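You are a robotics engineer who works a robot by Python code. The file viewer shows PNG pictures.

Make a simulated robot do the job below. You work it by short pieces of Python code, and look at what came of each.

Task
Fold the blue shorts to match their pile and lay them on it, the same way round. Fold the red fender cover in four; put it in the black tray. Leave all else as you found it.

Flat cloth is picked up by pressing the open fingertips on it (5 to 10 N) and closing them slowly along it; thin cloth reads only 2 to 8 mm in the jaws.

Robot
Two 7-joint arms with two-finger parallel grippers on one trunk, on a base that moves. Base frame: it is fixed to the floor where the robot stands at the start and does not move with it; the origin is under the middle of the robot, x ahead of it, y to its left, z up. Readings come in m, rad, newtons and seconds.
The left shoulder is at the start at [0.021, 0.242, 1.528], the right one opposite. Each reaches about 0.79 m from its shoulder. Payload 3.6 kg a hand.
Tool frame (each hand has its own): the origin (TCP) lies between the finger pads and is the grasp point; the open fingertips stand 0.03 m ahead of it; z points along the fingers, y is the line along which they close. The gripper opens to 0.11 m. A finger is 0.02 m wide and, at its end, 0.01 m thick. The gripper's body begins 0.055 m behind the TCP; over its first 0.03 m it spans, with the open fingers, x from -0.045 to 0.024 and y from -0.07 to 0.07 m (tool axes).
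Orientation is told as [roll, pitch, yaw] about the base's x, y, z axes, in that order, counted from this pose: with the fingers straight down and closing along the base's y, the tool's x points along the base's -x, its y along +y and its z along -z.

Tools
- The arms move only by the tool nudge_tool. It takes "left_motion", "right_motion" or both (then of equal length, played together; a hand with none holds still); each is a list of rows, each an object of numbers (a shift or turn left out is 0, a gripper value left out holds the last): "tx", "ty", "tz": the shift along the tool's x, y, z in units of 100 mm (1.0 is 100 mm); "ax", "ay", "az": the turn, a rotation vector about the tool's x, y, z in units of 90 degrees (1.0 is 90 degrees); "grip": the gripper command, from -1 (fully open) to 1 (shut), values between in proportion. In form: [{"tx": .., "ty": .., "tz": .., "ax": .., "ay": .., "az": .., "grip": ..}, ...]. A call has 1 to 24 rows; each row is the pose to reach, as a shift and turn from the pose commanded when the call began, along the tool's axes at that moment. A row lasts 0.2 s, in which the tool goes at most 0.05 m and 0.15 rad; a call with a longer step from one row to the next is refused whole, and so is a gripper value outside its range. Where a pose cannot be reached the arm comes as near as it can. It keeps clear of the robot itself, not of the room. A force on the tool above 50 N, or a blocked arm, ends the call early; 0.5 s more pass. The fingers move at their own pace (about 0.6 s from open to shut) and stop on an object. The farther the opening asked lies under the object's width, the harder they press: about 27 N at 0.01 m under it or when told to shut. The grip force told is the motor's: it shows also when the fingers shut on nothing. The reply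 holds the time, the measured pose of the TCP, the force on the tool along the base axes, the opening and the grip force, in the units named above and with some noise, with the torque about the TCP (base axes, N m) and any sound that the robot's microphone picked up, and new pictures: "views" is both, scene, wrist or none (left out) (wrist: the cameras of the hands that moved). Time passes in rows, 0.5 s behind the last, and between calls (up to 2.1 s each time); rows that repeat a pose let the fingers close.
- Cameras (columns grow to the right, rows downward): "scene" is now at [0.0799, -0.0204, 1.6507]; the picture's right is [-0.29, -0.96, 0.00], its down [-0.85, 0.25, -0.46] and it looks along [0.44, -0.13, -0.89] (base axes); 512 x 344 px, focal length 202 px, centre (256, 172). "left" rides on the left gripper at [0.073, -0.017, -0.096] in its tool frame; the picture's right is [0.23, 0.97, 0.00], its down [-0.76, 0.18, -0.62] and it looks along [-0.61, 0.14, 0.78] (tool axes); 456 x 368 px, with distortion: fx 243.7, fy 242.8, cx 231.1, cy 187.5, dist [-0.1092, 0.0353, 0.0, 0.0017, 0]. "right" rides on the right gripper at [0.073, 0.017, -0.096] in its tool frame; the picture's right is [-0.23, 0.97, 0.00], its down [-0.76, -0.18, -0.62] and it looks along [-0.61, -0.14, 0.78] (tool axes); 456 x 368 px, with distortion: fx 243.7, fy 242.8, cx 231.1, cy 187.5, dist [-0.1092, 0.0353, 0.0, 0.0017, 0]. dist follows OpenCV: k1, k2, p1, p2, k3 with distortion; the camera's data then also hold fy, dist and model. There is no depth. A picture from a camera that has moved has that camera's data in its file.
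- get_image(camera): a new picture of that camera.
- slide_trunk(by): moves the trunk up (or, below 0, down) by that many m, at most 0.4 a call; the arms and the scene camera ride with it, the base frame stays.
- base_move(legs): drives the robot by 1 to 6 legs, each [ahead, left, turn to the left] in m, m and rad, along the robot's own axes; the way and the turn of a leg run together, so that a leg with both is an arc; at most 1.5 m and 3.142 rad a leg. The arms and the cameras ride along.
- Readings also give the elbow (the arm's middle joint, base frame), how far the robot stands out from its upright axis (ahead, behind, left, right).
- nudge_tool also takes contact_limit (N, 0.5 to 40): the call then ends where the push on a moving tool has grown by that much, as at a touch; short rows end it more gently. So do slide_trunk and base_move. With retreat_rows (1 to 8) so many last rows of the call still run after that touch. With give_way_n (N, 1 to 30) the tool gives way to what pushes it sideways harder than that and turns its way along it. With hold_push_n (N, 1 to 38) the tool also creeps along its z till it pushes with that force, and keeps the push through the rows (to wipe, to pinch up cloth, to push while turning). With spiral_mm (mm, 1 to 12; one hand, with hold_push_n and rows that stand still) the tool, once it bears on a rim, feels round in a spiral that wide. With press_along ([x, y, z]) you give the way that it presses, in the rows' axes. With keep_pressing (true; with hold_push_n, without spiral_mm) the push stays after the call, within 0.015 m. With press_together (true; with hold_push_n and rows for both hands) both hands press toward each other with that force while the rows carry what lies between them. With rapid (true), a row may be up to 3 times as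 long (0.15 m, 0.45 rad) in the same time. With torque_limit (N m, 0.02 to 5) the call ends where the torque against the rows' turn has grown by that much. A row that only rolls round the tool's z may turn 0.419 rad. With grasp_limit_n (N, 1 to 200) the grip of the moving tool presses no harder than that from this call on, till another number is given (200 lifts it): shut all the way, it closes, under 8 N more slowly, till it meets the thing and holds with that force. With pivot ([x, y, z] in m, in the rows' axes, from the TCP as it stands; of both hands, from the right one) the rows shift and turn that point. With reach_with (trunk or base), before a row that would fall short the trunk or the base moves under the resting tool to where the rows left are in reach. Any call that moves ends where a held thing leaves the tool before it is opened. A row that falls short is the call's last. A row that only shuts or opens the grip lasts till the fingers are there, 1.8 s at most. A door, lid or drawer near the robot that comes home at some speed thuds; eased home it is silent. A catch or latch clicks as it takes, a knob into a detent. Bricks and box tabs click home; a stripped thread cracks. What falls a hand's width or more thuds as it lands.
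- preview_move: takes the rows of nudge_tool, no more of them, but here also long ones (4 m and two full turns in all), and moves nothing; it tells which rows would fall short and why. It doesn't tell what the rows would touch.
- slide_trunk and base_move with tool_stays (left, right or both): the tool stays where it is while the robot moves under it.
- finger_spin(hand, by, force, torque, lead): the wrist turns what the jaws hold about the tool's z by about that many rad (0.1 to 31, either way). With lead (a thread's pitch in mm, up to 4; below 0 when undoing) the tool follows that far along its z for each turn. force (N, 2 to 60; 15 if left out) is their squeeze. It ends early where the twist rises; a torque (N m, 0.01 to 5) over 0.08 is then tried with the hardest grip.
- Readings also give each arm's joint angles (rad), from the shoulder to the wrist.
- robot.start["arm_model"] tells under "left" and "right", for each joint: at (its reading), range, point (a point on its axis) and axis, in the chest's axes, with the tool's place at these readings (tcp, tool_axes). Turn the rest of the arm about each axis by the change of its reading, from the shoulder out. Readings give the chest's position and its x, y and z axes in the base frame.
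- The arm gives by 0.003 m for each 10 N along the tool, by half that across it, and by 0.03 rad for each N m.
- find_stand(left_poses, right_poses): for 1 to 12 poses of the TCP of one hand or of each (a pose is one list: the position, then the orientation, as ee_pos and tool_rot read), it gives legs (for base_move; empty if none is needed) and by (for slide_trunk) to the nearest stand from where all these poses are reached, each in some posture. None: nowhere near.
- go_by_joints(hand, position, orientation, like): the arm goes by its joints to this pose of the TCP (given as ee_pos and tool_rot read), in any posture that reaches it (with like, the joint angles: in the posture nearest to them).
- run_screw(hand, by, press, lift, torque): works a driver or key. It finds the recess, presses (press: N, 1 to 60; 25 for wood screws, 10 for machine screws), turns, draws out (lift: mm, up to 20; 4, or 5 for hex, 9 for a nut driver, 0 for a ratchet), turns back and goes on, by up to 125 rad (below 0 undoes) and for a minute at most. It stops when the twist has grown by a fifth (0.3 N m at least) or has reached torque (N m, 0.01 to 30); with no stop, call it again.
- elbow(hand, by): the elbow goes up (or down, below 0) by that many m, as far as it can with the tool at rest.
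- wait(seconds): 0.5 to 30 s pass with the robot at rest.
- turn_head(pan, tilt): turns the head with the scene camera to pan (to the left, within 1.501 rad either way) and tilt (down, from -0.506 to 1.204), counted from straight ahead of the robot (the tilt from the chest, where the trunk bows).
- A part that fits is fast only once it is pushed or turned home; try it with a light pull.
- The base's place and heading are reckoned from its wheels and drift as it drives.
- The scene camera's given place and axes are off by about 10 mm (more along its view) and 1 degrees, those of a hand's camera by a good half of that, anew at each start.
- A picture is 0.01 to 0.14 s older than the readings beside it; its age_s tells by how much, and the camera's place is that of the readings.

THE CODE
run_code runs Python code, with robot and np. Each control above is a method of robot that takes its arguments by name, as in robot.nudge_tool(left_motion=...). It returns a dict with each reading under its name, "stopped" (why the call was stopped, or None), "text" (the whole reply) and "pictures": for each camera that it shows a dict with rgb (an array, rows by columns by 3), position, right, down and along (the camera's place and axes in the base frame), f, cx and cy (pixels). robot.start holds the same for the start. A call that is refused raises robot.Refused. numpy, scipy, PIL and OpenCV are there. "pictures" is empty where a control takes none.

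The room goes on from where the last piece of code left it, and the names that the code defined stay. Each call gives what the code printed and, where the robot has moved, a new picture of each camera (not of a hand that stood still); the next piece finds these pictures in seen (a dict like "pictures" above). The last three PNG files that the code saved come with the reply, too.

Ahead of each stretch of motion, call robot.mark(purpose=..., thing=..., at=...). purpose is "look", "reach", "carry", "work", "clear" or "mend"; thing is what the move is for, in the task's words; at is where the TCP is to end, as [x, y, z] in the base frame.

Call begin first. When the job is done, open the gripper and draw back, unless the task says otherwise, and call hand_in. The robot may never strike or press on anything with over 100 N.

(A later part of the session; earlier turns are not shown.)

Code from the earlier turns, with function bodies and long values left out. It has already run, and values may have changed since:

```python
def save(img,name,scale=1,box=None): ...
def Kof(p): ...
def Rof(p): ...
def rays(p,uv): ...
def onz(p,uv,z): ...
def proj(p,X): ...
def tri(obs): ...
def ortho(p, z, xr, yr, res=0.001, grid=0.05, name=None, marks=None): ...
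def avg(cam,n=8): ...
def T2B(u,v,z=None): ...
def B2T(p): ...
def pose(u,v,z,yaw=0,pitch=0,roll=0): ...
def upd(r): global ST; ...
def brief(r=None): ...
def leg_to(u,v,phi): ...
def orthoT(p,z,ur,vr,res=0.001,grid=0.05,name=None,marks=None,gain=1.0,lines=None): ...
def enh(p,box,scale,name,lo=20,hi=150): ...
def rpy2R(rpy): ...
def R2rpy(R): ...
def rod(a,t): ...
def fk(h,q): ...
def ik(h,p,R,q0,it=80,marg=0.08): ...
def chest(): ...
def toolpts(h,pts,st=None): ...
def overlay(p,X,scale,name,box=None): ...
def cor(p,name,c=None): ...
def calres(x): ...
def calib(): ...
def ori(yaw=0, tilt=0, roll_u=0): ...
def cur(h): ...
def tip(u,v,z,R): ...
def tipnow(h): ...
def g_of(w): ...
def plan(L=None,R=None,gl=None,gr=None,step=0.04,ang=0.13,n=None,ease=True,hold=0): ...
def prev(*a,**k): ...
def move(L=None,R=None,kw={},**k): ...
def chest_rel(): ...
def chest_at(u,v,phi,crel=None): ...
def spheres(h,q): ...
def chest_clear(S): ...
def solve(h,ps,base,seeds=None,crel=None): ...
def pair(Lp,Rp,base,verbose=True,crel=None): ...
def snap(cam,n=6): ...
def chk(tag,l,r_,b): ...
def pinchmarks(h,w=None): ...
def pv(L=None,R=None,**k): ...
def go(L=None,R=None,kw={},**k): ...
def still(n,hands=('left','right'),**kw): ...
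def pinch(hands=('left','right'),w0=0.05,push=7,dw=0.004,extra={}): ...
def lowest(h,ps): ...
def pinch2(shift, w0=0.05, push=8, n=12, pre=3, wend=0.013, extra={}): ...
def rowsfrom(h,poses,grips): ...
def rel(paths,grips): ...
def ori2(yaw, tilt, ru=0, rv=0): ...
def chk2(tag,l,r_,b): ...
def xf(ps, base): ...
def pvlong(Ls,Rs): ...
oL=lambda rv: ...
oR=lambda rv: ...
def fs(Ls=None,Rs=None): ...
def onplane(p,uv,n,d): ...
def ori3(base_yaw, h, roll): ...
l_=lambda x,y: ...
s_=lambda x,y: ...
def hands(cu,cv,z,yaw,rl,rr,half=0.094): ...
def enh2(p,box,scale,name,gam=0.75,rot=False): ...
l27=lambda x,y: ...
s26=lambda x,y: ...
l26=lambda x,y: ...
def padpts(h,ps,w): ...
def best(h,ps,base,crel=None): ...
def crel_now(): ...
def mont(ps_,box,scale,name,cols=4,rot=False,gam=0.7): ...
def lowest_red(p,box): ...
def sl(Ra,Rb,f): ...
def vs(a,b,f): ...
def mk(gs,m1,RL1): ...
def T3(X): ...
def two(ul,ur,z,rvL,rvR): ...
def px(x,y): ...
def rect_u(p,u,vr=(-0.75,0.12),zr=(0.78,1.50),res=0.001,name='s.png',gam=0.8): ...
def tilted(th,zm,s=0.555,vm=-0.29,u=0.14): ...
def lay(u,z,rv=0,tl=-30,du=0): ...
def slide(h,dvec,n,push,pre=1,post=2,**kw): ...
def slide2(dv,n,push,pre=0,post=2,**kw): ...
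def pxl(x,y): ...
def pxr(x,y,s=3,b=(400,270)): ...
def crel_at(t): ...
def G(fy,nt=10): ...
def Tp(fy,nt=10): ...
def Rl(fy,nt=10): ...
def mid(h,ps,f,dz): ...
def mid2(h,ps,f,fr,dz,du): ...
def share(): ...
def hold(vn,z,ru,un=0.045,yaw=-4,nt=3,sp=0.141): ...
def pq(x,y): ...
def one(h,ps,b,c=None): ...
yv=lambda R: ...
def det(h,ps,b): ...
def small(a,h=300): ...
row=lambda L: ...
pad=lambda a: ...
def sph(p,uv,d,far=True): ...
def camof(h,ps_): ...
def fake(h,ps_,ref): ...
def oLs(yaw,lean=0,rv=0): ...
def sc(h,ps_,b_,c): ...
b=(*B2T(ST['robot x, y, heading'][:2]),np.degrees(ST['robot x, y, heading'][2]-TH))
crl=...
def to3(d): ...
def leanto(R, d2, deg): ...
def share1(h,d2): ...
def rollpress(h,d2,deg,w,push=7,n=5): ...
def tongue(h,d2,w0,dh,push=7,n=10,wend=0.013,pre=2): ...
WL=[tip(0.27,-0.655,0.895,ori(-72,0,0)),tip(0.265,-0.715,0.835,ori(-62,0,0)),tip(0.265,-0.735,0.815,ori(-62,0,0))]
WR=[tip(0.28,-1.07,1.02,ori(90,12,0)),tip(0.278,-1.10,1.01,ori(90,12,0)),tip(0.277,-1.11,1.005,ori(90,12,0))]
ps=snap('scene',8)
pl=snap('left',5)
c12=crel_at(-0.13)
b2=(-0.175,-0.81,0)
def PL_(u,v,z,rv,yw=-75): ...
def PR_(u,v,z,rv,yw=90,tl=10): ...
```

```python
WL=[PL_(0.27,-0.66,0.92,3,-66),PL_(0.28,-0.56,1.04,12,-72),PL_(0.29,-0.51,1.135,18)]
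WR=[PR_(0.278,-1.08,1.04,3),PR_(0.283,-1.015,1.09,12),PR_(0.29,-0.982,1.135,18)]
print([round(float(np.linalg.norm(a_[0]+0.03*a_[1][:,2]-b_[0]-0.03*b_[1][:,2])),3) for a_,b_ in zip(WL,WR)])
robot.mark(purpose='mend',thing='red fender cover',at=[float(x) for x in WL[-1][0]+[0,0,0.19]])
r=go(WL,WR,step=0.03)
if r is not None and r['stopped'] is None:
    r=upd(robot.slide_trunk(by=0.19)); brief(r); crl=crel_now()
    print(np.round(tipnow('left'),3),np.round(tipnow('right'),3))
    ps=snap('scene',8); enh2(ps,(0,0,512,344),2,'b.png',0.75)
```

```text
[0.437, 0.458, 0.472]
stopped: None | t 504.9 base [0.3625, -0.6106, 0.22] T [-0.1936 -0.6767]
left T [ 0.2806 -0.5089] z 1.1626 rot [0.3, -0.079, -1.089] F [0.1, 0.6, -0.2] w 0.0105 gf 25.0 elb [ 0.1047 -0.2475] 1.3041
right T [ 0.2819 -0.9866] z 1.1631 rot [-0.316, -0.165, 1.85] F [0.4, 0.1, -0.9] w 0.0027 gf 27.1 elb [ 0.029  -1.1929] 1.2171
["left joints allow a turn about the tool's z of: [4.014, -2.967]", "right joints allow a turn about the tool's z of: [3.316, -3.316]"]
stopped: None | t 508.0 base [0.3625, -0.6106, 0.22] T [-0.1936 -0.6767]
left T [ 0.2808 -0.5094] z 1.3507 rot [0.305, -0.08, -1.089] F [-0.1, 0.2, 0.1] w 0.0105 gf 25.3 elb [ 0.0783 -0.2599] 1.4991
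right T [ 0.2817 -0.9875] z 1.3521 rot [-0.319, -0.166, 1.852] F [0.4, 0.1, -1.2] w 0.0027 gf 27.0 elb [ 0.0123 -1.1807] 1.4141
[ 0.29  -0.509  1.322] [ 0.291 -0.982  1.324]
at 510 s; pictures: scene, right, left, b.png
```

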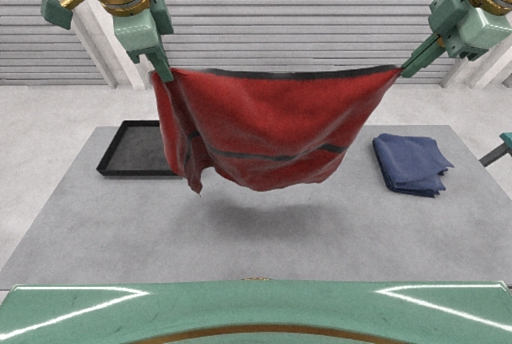

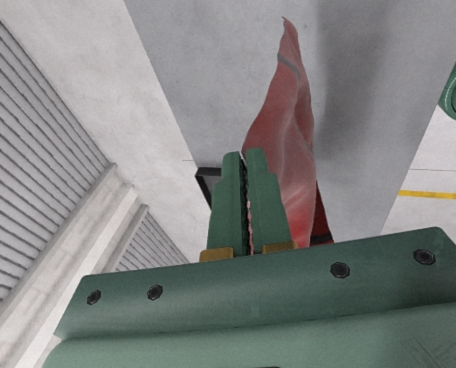

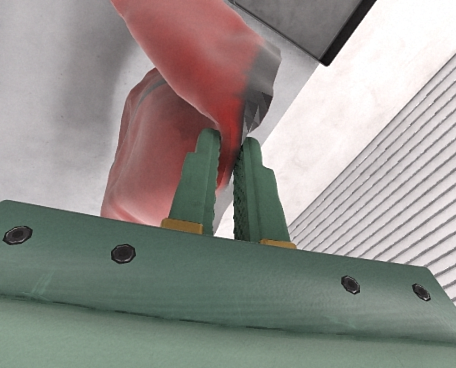

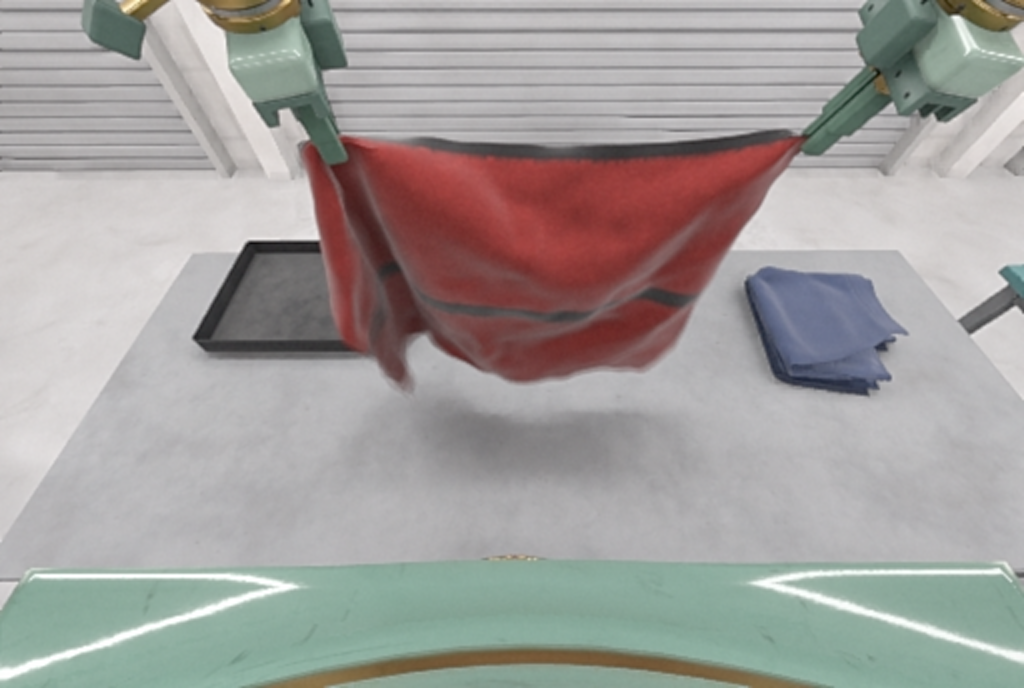

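```python
ps=snap('scene',14); pl=snap('left',10)
enh2(ps,(135,50,255,210),6.5,'a.png',0.6)
enh2(pl,(60,0,340,240),4,'b.png',0.8)
print(np.round(T3(np.array(pl['position'])),3))
orthoT(pl,1.15,(0.15,0.42),(-0.70,-0.38),res=0.0004,grid=0.02,name='c.png')
```

```text
[ 0.222 -0.448  1.428]
at 515 s; pictures: a.png, b.png, c.png
```

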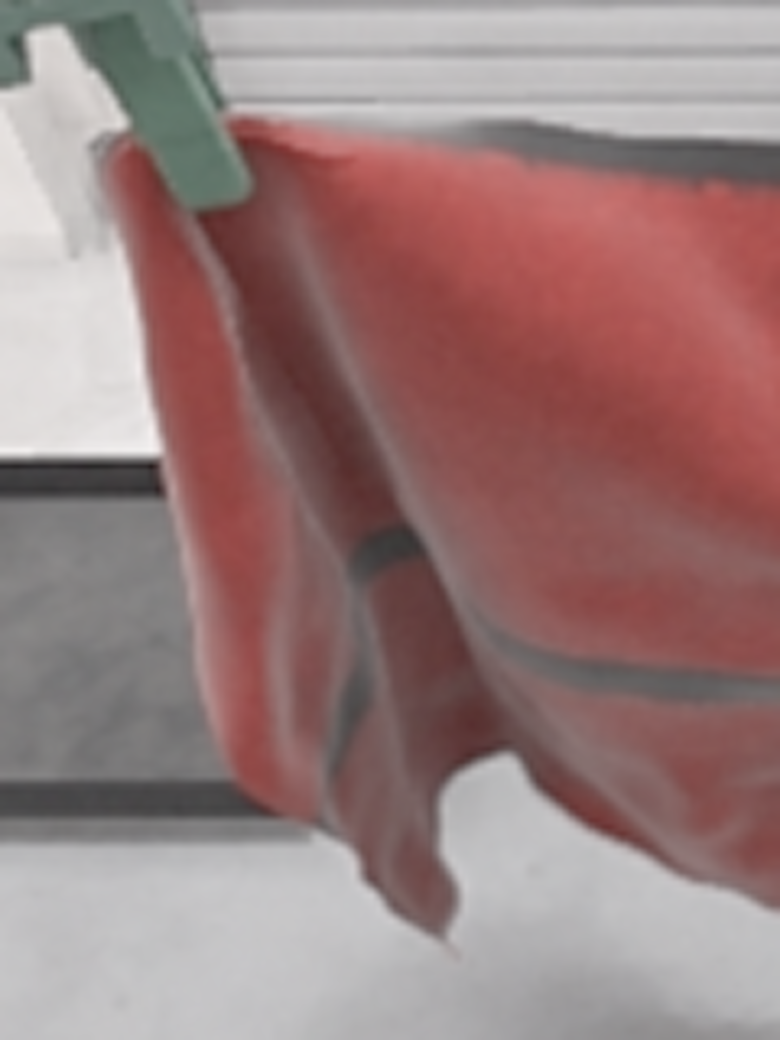

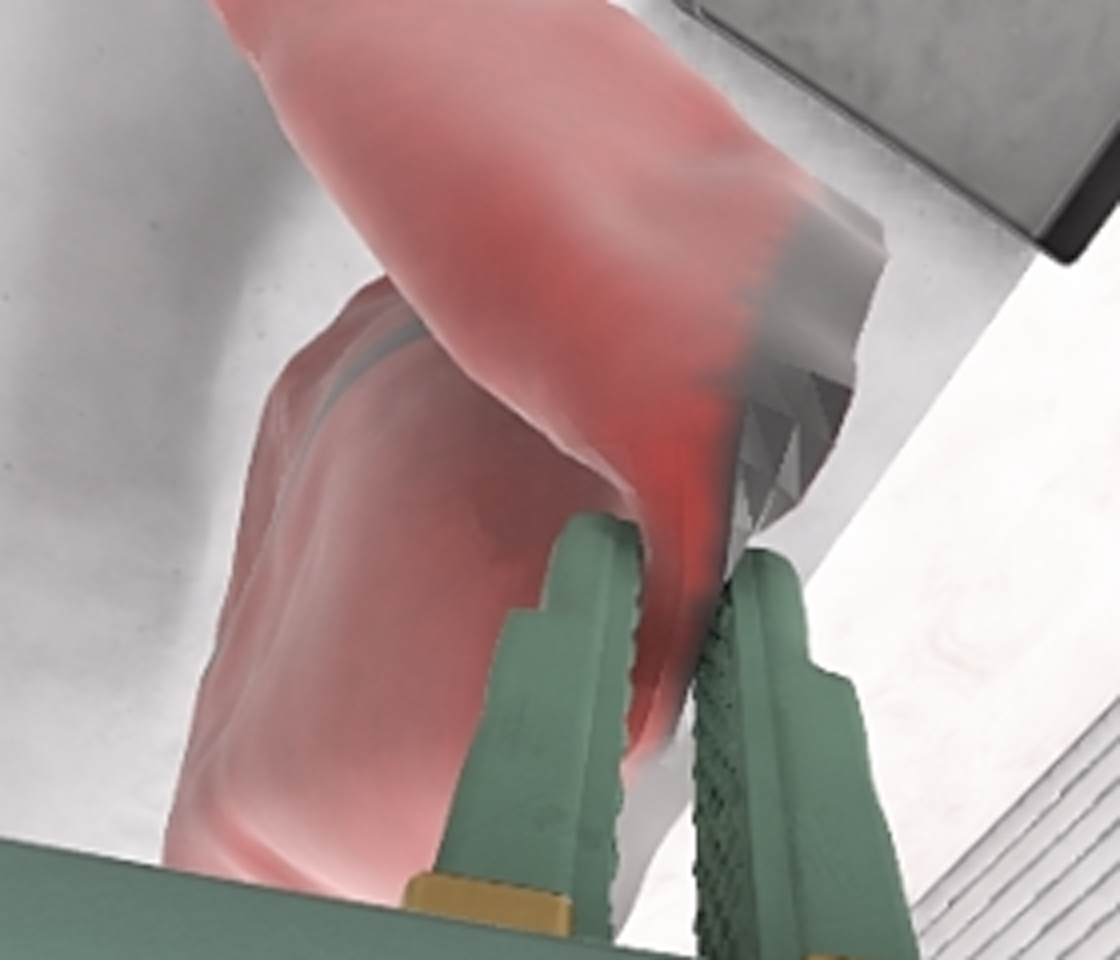

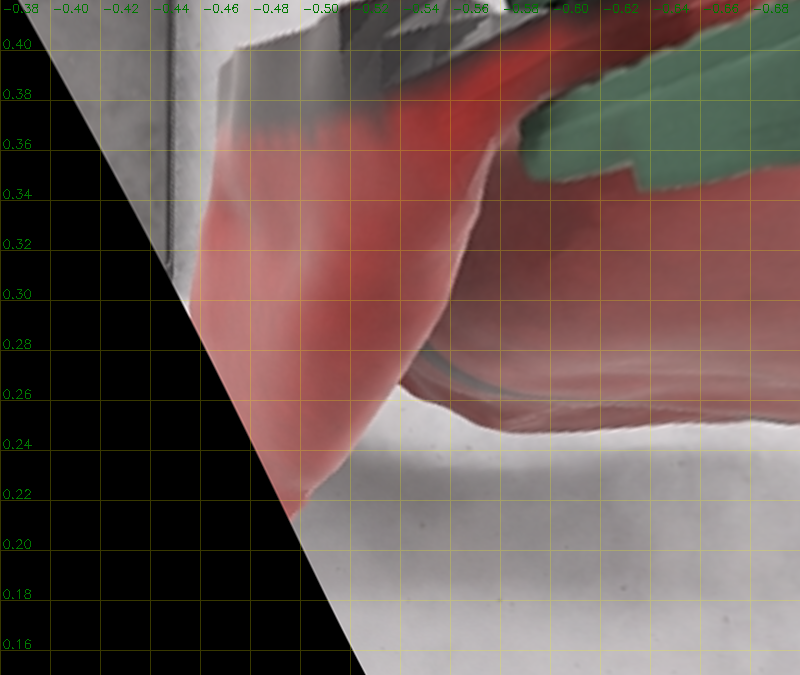

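```python
WL=[PL_(0.35,-0.52,1.30,22),PL_(0.29,-0.575,1.19,18),PL_(0.21,-0.65,1.04,10),PL_(0.13,-0.725,0.90,0),PL_(0.085,-0.765,0.83,-10)]
WR=[PR_(0.35,-0.99,1.31,22),PR_(0.29,-1.04,1.22,18),PR_(0.21,-1.10,1.11,10),PR_(0.14,-1.15,1.02,3),PR_(0.11,-1.18,0.98,0)]
print([round(float(np.linalg.norm(a_[0]+0.03*a_[1][:,2]-b_[0]-0.03*b_[1][:,2])),3) for a_,b_ in zip(WL,WR)])
for a_,b_ in zip(WL,WR): print(det('left',a_,b),det('right',b_,b))
print(pv(WL[:3],WR[:3],step=0.028))
```

```text
[0.47, 0.466, 0.455, 0.442, 0.442]
(np.float64(0.138), np.float64(0.85), np.float64(0.572)) (np.float64(0.165), np.float64(0.83), np.float64(0.524))
(np.float64(0.127), np.float64(0.66), np.float64(0.485)) (np.float64(0.179), np.float64(0.71), np.float64(0.471))
(np.float64(0.1), np.float64(0.73), np.float64(0.407)) (np.float64(0.195), np.float64(0.67), np.float64(0.48))
(np.float64(0.053), np.float64(0.46), np.float64(0.277)) (np.float64(0.198), np.float64(0.77), np.float64(0.393))
(np.float64(0.016), np.float64(0.21), np.float64(0.203)) (np.float64(0.199), np.float64(0.89), np.float64(0.353))
every row is in reach
at 515 s; pictures: scene
```

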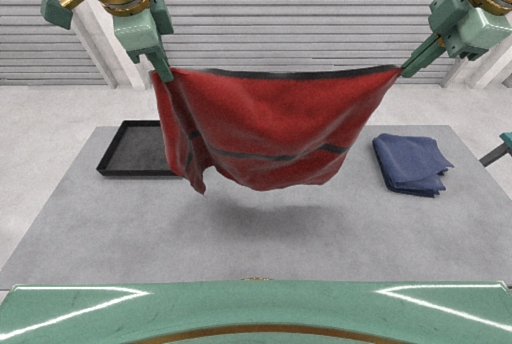

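```python
def PL2(u,v,z,rv,ru,yw=-75): return tip(u,v,z,ori2(yw,0,ru,rv))
WL=[PL2(0.355,-0.51,1.305,22,0),PL2(0.30,-0.56,1.195,18,-4),PL2(0.22,-0.63,1.045,10,-10),PL2(0.165,-0.68,0.95,5,-15)]
WR=[PR_(0.355,-0.982,1.31,22),PR_(0.30,-1.03,1.22,18),PR_(0.22,-1.09,1.11,10),PR_(0.17,-1.125,1.04,5)]
for a_,b_ in zip(WL,WR): print(det('left',a_,b),det('right',b_,b))
print(det('left',PL2(0.105,-0.735,0.83,-5,-20),b))
robot.mark(purpose='mend',thing='red fender cover',at=[float(x) for x in WL[-1][0]])
r=go(WL,WR,step=0.028)
ps=snap('scene',8); pl=snap('left',5); enh2(pl,(0,0,456,368),2,'a.png',0.8); enh2(ps,(130,60,472,320),3.3,'b.png',0.7)
```

```text
(np.float64(0.14), np.float64(0.87), np.float64(0.572)) (np.float64(0.165), np.float64(0.83), np.float64(0.534))
(np.float64(0.128), np.float64(0.66), np.float64(0.452)) (np.float64(0.182), np.float64(0.74), np.float64(0.504))
(np.float64(0.12), np.float64(0.65), np.float64(0.412)) (np.float64(0.193), np.float64(0.68), np.float64(0.478))
(np.float64(0.1), np.float64(0.79), np.float64(0.318)) (np.float64(0.198), np.float64(0.74), np.float64(0.412))
(np.float64(0.063), np.float64(0.58), np.float64(0.192))
stopped: None | t 519.0 base [0.3625, -0.6106, 0.22] T [-0.1936 -0.6767]
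left T [ 0.1599 -0.6726] z 0.9809 rot [0.014, -0.276, -1.093] F [0.3, 0.6, 0.4] w 0.0108 gf 25.4 elb [ 0.0997 -0.3533] 1.258
right T [ 0.1665 -1.1302] z 1.0712 rot [-0.089, -0.174, 1.815] F [0.2, 0.0, -0.6] w 0.0027 gf 27.2 elb [-0.1116 -1.2281] 1.3661
["left joints allow a turn about the tool's z of: [3.84, -2.618]", "right joints allow a turn about the tool's z of: [3.84, -2.094]"]
at 522 s; pictures: scene, right, left, a.png, b.png
```

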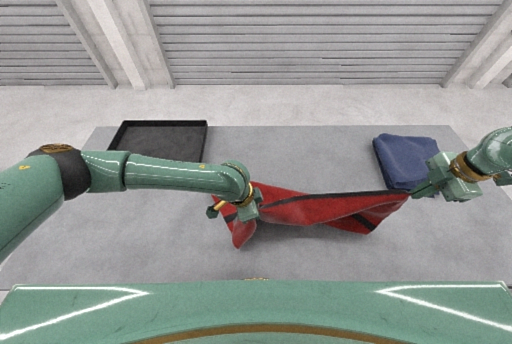

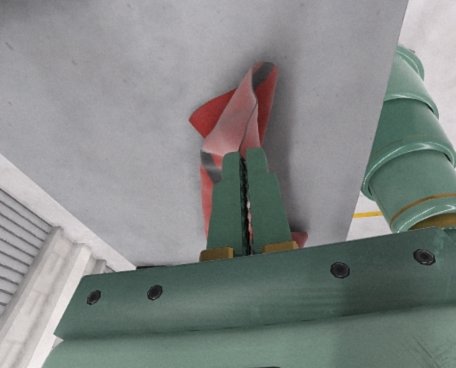

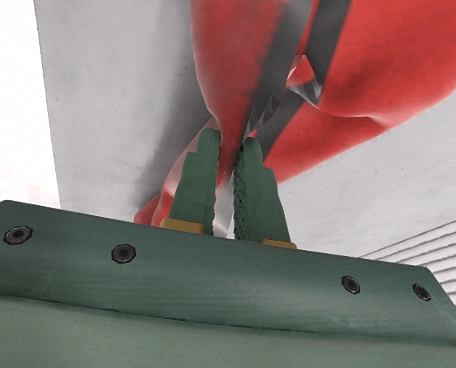

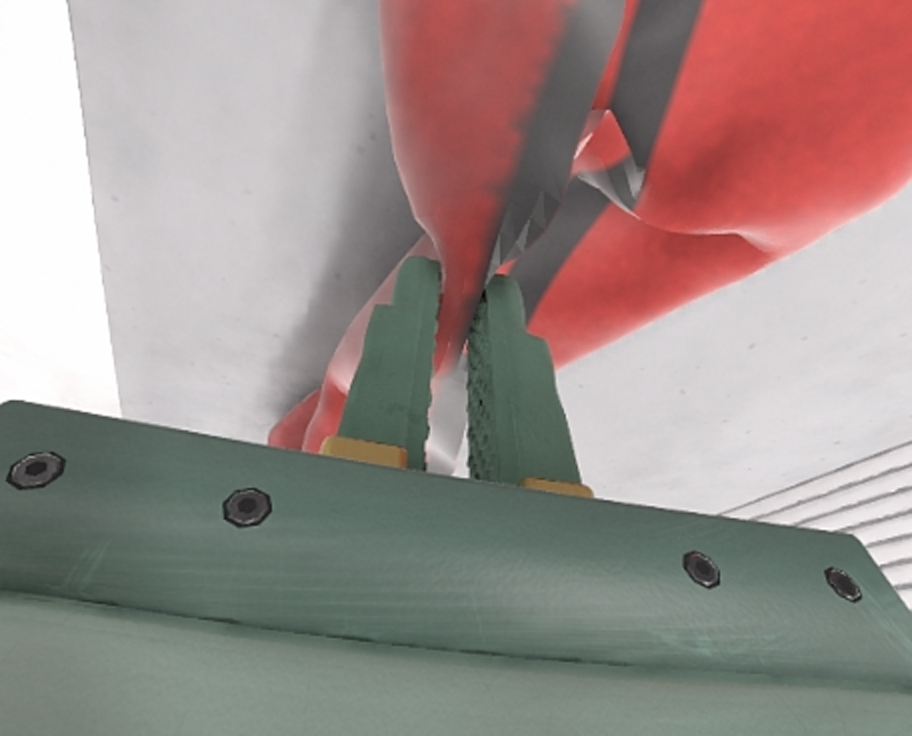

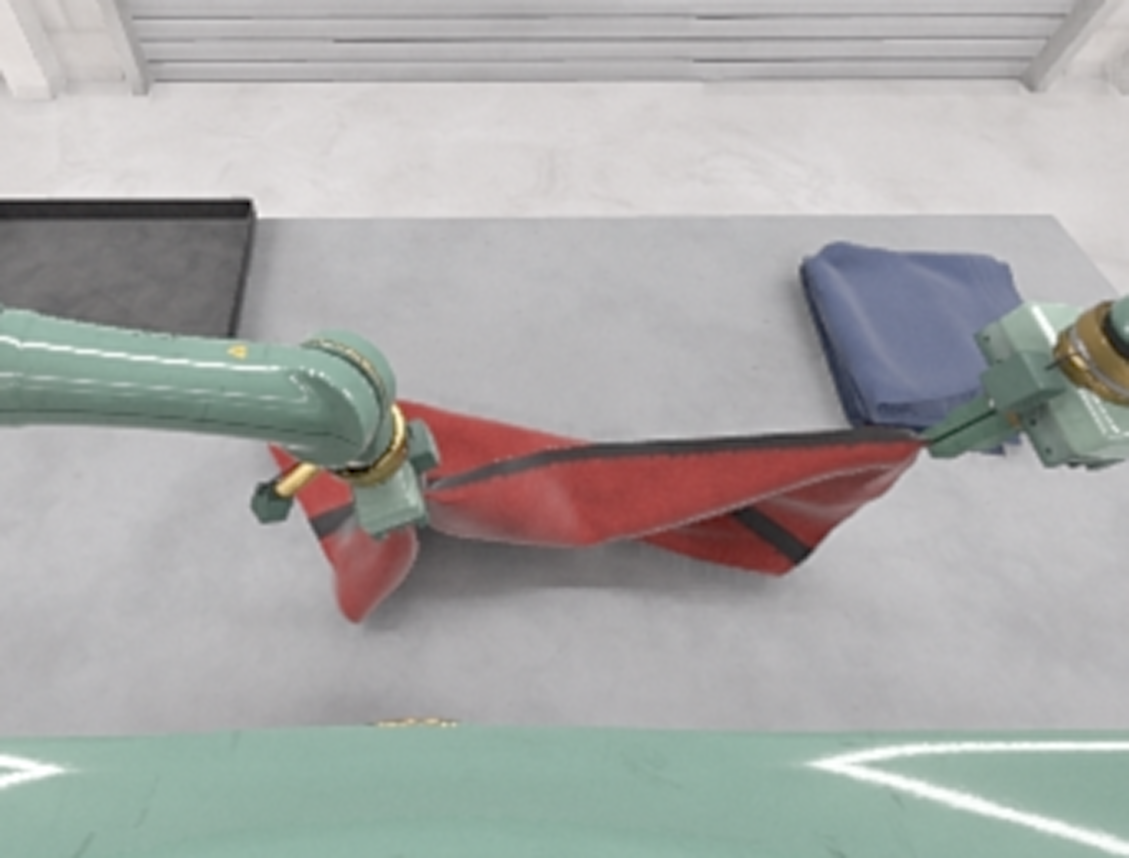

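```python
ps=snap('scene',14); pr=snap('right',8)
enh2(ps,(195,165,295,260),10,'a.png',0.65)
orthoT(ps,0.803,(-0.02,0.45),(-1.25,-0.42),res=0.0007,grid=0.05,name='b.png',gain=1.2)
print(np.round(T3(np.array(pl['position'])),3))
orthoT(pl,0.803,(0.0,0.45),(-1.0,-0.5),res=0.0006,grid=0.05,name='c.png')
```

```text
[ 0.123 -0.589  1.05 ]
at 522 s; pictures: a.png, b.png, c.png
```

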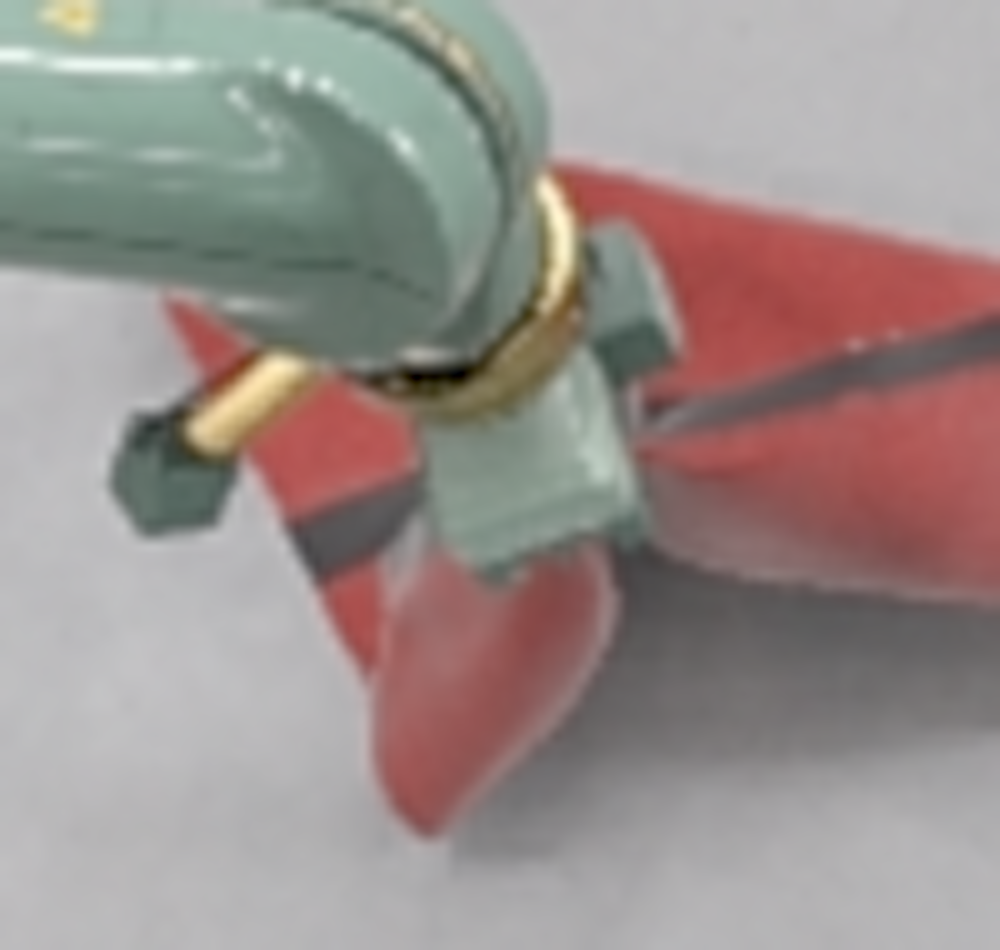

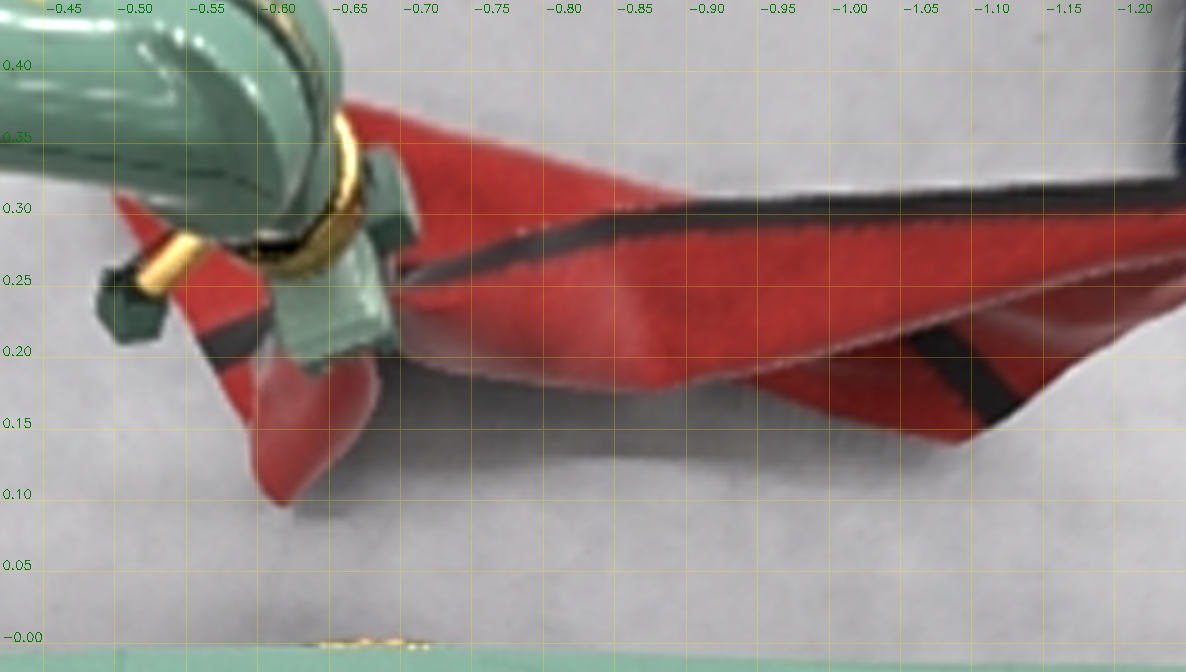

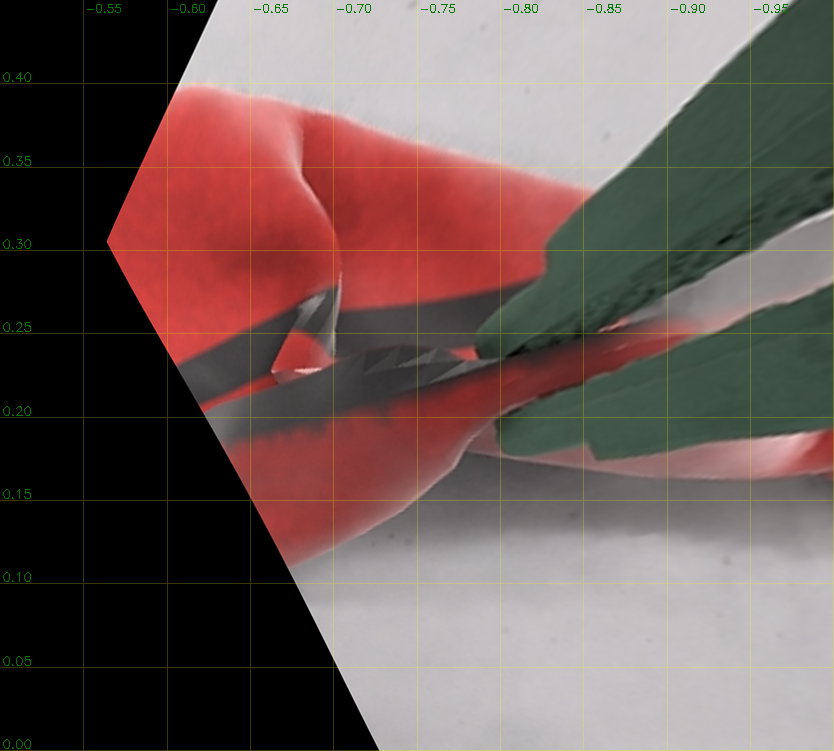

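```python
WL=[PL2(0.115,-0.715,0.905,5,-18,-78),PL2(0.075,-0.75,0.855,5,-24,-80)]
WR=[PR_(0.135,-1.15,1.01,3),PR_(0.10,-1.18,0.98,0)]
for a_,b_ in zip(WL,WR): print(det('left',a_,b),det('right',b_,b))
robot.mark(purpose='mend',thing='red fender cover',at=[float(x) for x in WL[-1][0]])
r=go(WL,WR,step=0.025)
ps=snap('scene',8); pl=snap('left',5); enh2(pl,(0,0,456,368),2,'a.png',0.8); enh2(ps,(170,160,320,290),7,'b.png',0.7)
```

```text
(np.float64(0.087), np.float64(0.72), np.float64(0.27)) (np.float64(0.199), np.float64(0.77), np.float64(0.383))
(np.float64(0.073), np.float64(0.65), np.float64(0.212)) (np.float64(0.2), np.float64(0.86), np.float64(0.353))
stopped: None | t 523.7 base [0.3625, -0.6106, 0.22] T [-0.1936 -0.6767]
left T [ 0.0733 -0.7374] z 0.8826 rot [0.021, -0.428, -1.192] F [0.4, 0.5, 1.1] w 0.0108 gf 24.9 elb [ 0.0502 -0.398 ] 1.18
right T [ 0.0993 -1.1845] z 1.0099 rot [0.002, -0.173, 1.799] F [0.2, -0.2, -0.1] w 0.0027 gf 26.8 elb [-0.1322 -1.2326] 1.371
["left joints allow a turn about the tool's z of: [4.363, -3.316]", "right joints allow a turn about the tool's z of: [4.189, -1.745]"]
at 525 s; pictures: scene, right, left, a.png, b.png
```

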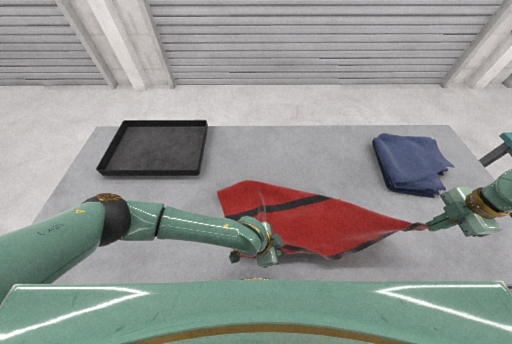

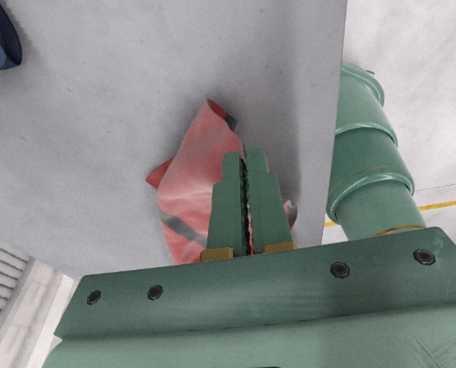

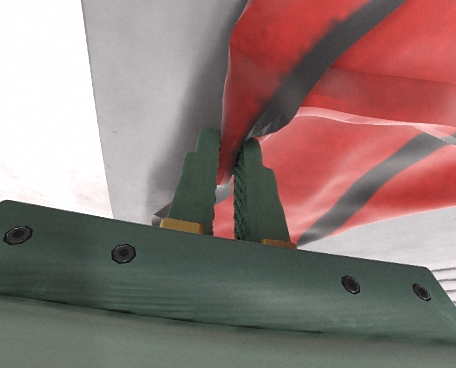

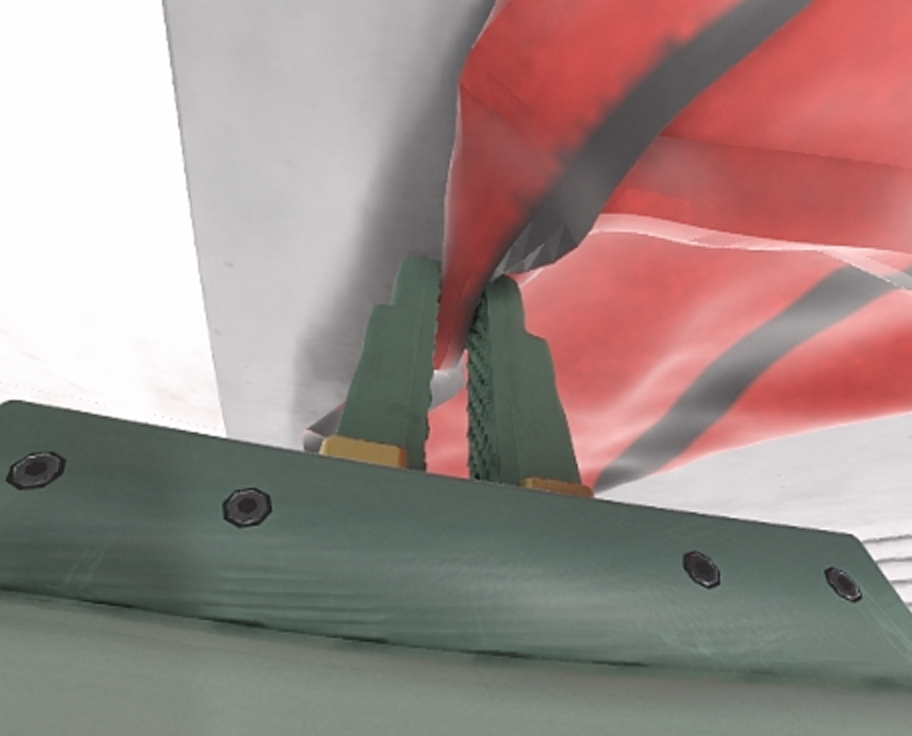

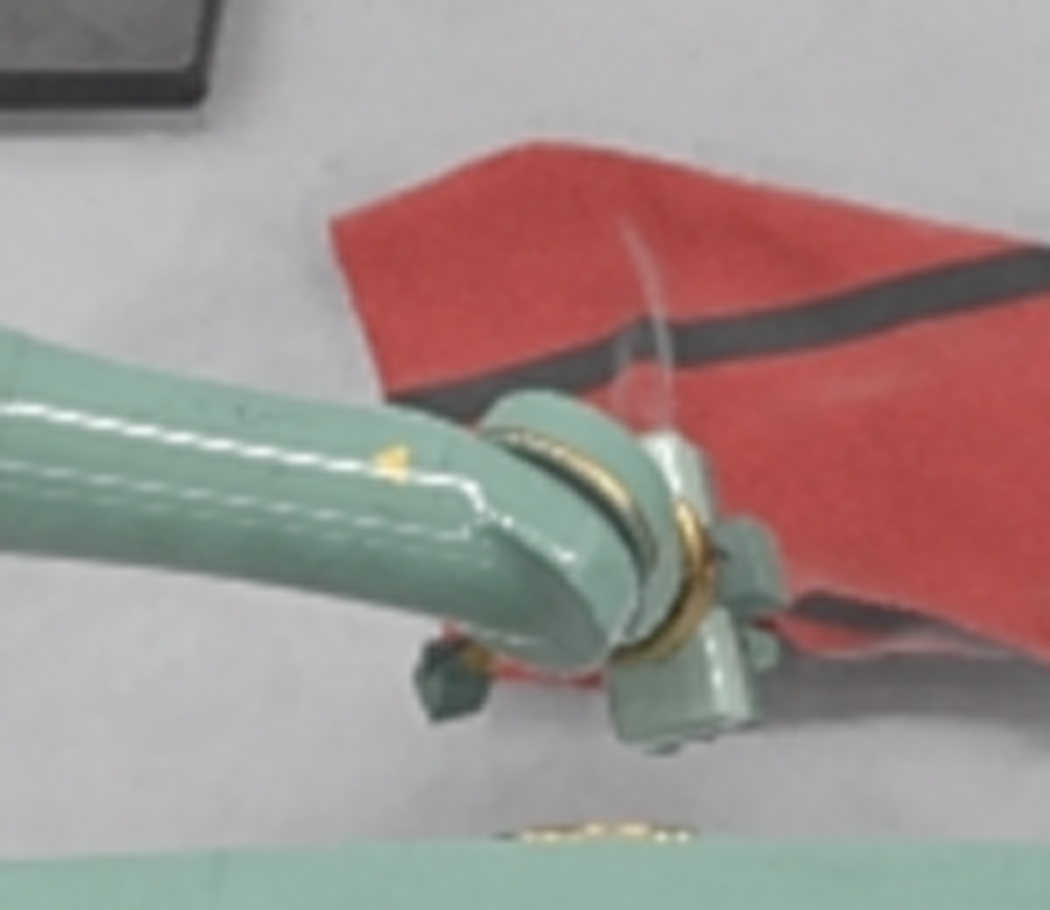

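```python
WL=[PL2(0.05,-0.765,0.85,10,-24,-55),PL2(0.035,-0.78,0.84,14,-24,-32)]
for a_ in WL: print(det('left',a_,b))
robot.mark(purpose='mend',thing='red fender cover',at=[float(x) for x in WL[-1][0]])
r=go(WL,None,step=0.02)
ps=snap('scene',8); pl=snap('left',5); enh2(pl,(0,0,456,368),2,'a.png',0.8); enh2(ps,(170,160,320,290),7,'b.png',0.7)
```

```text
(np.float64(0.046), np.float64(0.5), np.float64(0.204))
(np.float64(0.02), np.float64(0.48), np.float64(0.191))
stopped: None | t 526.6 base [0.3625, -0.6106, 0.22] T [-0.1936 -0.6767]
left T [ 0.0285 -0.7682] z 0.8665 rot [-0.229, -0.42, -0.335] F [0.8, 0.8, 1.4] w 0.0102 gf 24.0 elb [-0.0433 -0.4152] 1.119
right T [ 0.0996 -1.1845] z 1.0096 rot [0.002, -0.175, 1.799] F [-0.1, -0.1, -0.2] w 0.0027 gf 26.9 elb [-0.1307 -1.2318] 1.3709
["left joints allow a turn about the tool's z of: [5.411, -1.92]"]
at 527 s; pictures: scene, left, a.png, b.png
```

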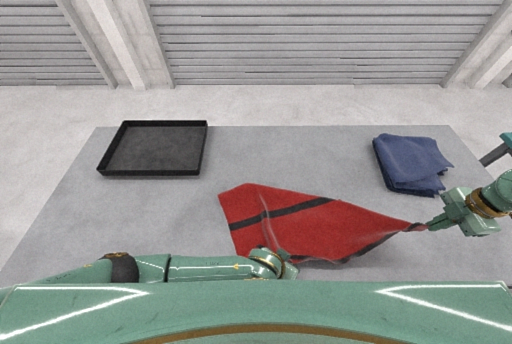

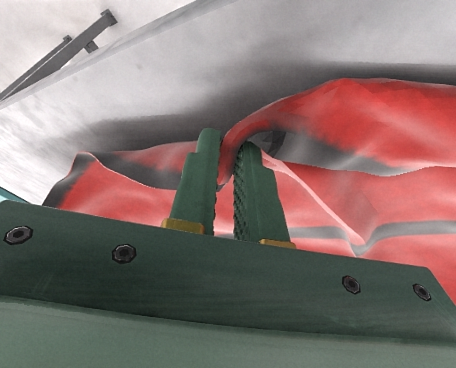

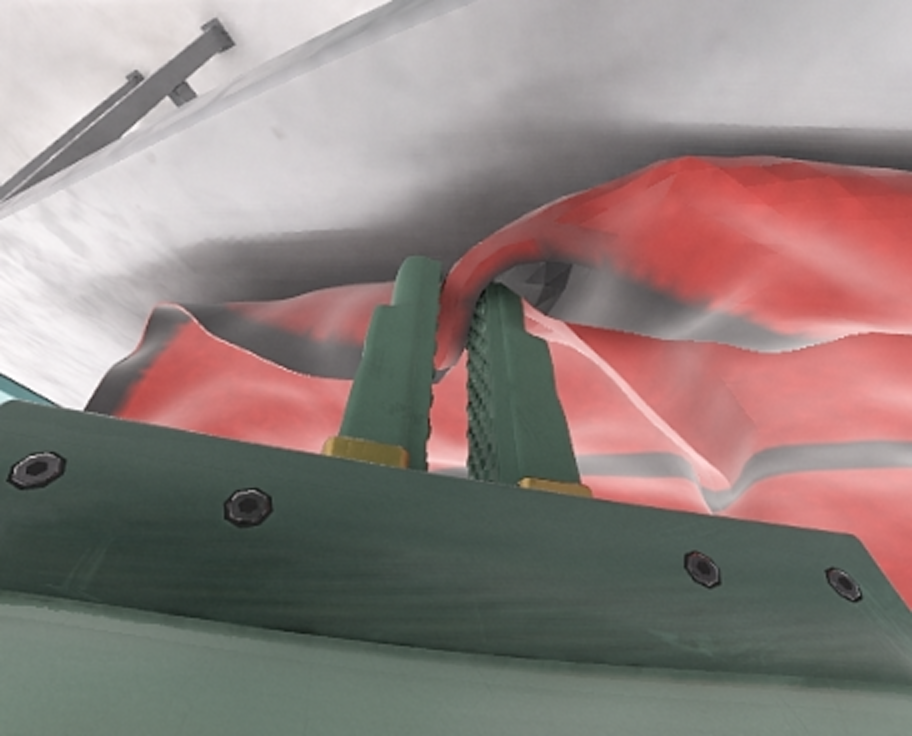

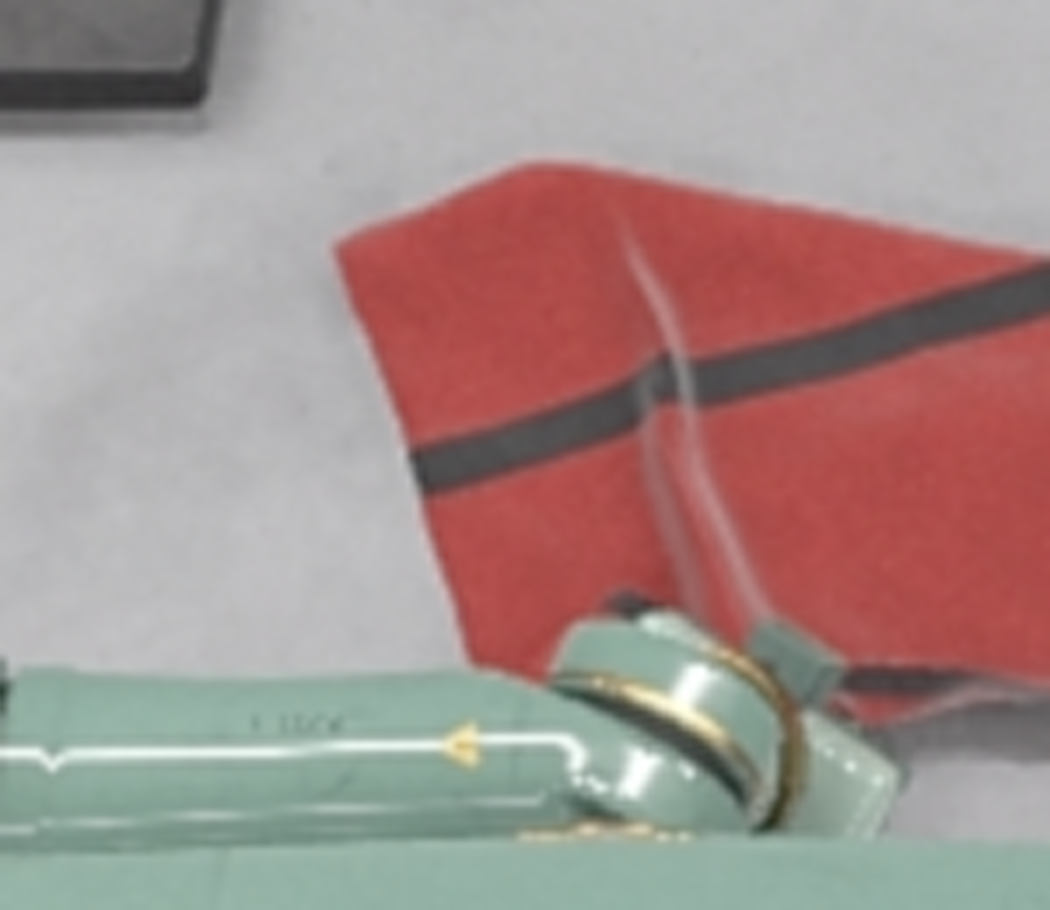

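```python
P0=PL2(0.035,-0.78,0.84,14,-24,-32)
Ws=[P0,P0,PL2(0.035,-0.772,0.862,13,-23,-34),PL2(0.04,-0.752,0.895,11,-19,-39),PL2(0.05,-0.722,0.925,9,-15,-45),PL2(0.06,-0.685,0.945,7,-11,-51),PL2(0.07,-0.645,0.96,5,-7,-57),PL2(0.08,-0.605,0.968,3,-3,-63),PL2(0.085,-0.575,0.97,1,0,-69),PL2(0.088,-0.56,0.97,0,0,-74)]
robot.mark(purpose='mend',thing='red fender cover',at=[float(x) for x in Ws[-1][0]])
r=rel({'left':Ws},[0.035]+[0.045]*9)
ps=snap('scene',8); pl=snap('left',6); enh2(pl,(0,0,456,368),2,'a.png',0.8); enh2(ps,(170,160,350,290),6,'b.png',0.7)
```

```text
stopped: None | t 529.8 base [0.3625, -0.6106, 0.22] T [-0.1936 -0.6767]
left T [ 0.0876 -0.5596] z 1.0000 rot [0.004, -0.005, -1.063] F [-0.7, 0.5, 0.0] w 0.0453 gf 0.1 elb [ 0.0316 -0.2755] 1.222
right T [ 0.0997 -1.1847] z 1.0095 rot [0.002, -0.175, 1.799] F [-0.1, 0.1, -0.3] w 0.0027 gf 26.7 elb [-0.1307 -1.2318] 1.3709
at 530 s; pictures: scene, left, a.png, b.png
```

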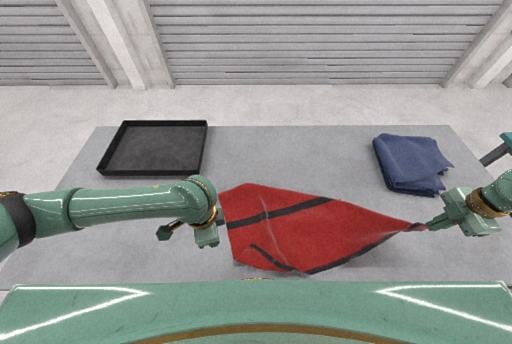

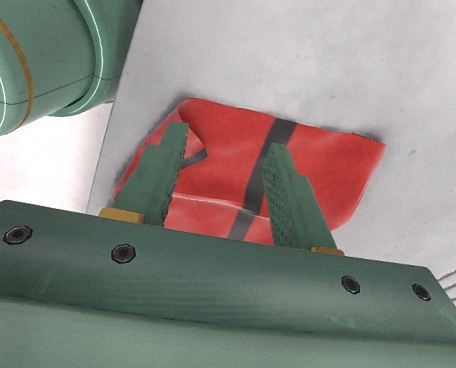

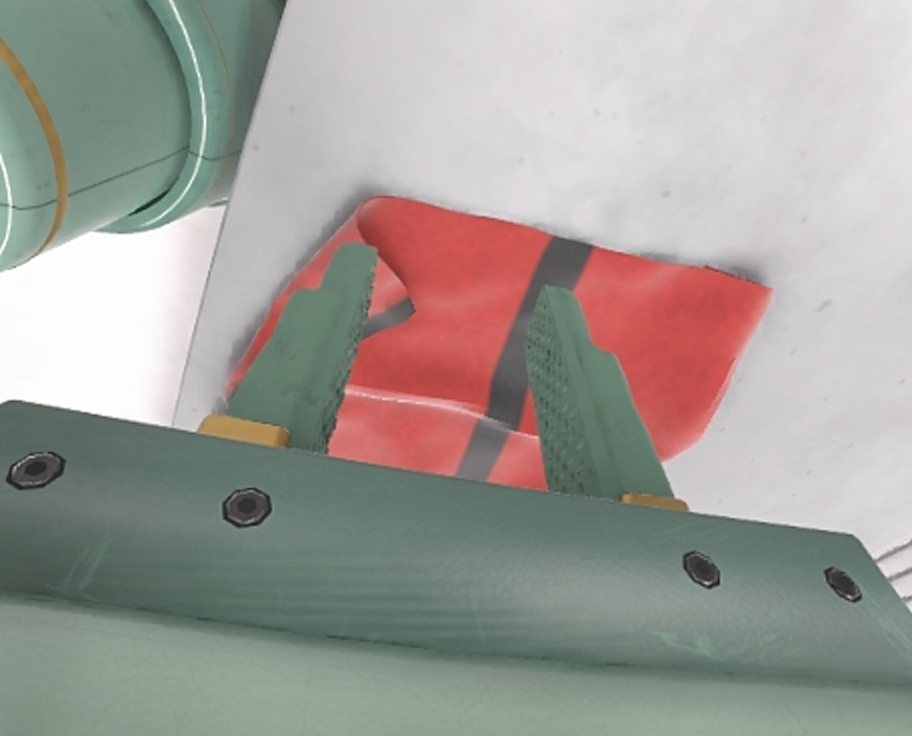

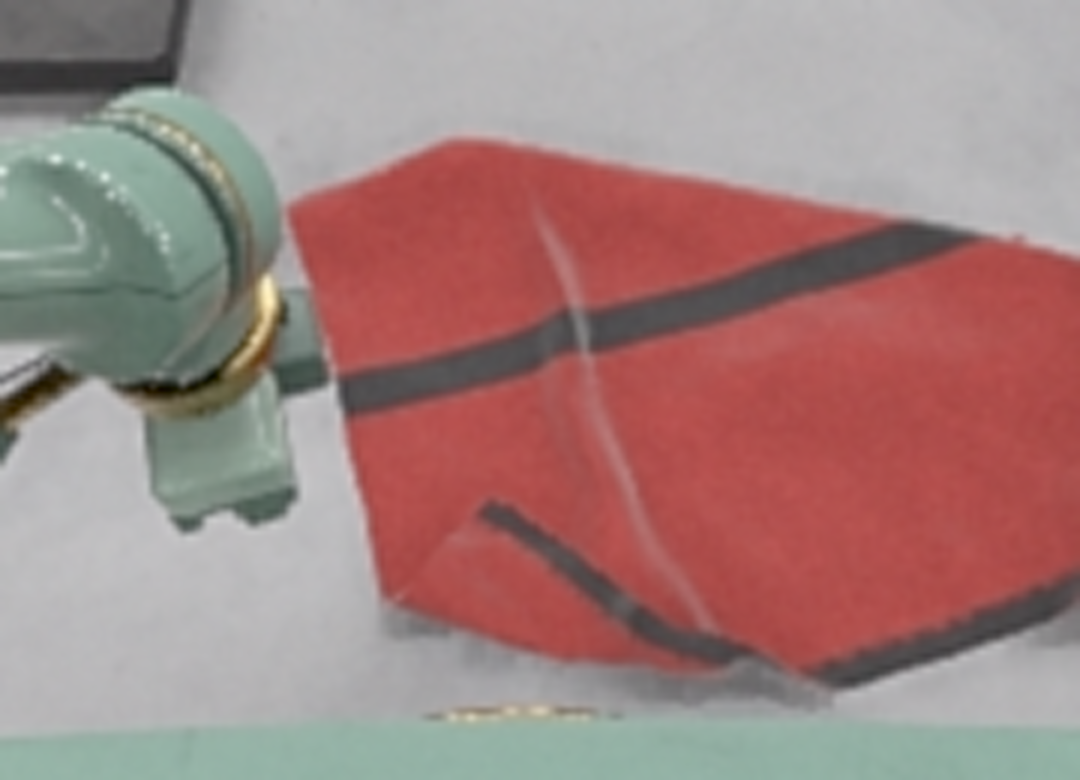

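```python
ps=snap('scene',14); pl=snap('left',12)
enh2(pl,(105,85,235,215),8,'a.png',1.0)
orthoT(ps,0.803,(-0.03,0.22),(-0.90,-0.56),res=0.0004,grid=0.02,name='b.png',gain=1.2)
orthoT(pl,0.803,(-0.03,0.22),(-0.90,-0.56),res=0.0004,grid=0.02,name='c.png',gain=1.0)
print(np.round(T3(np.array(pl['position'])),3),np.round(T3(np.array(ps['position'])),3))
```

```text
[ 0.055 -0.498  1.09 ] [-0.094 -0.679  1.542]
at 530 s; pictures: a.png, b.png, c.png
```

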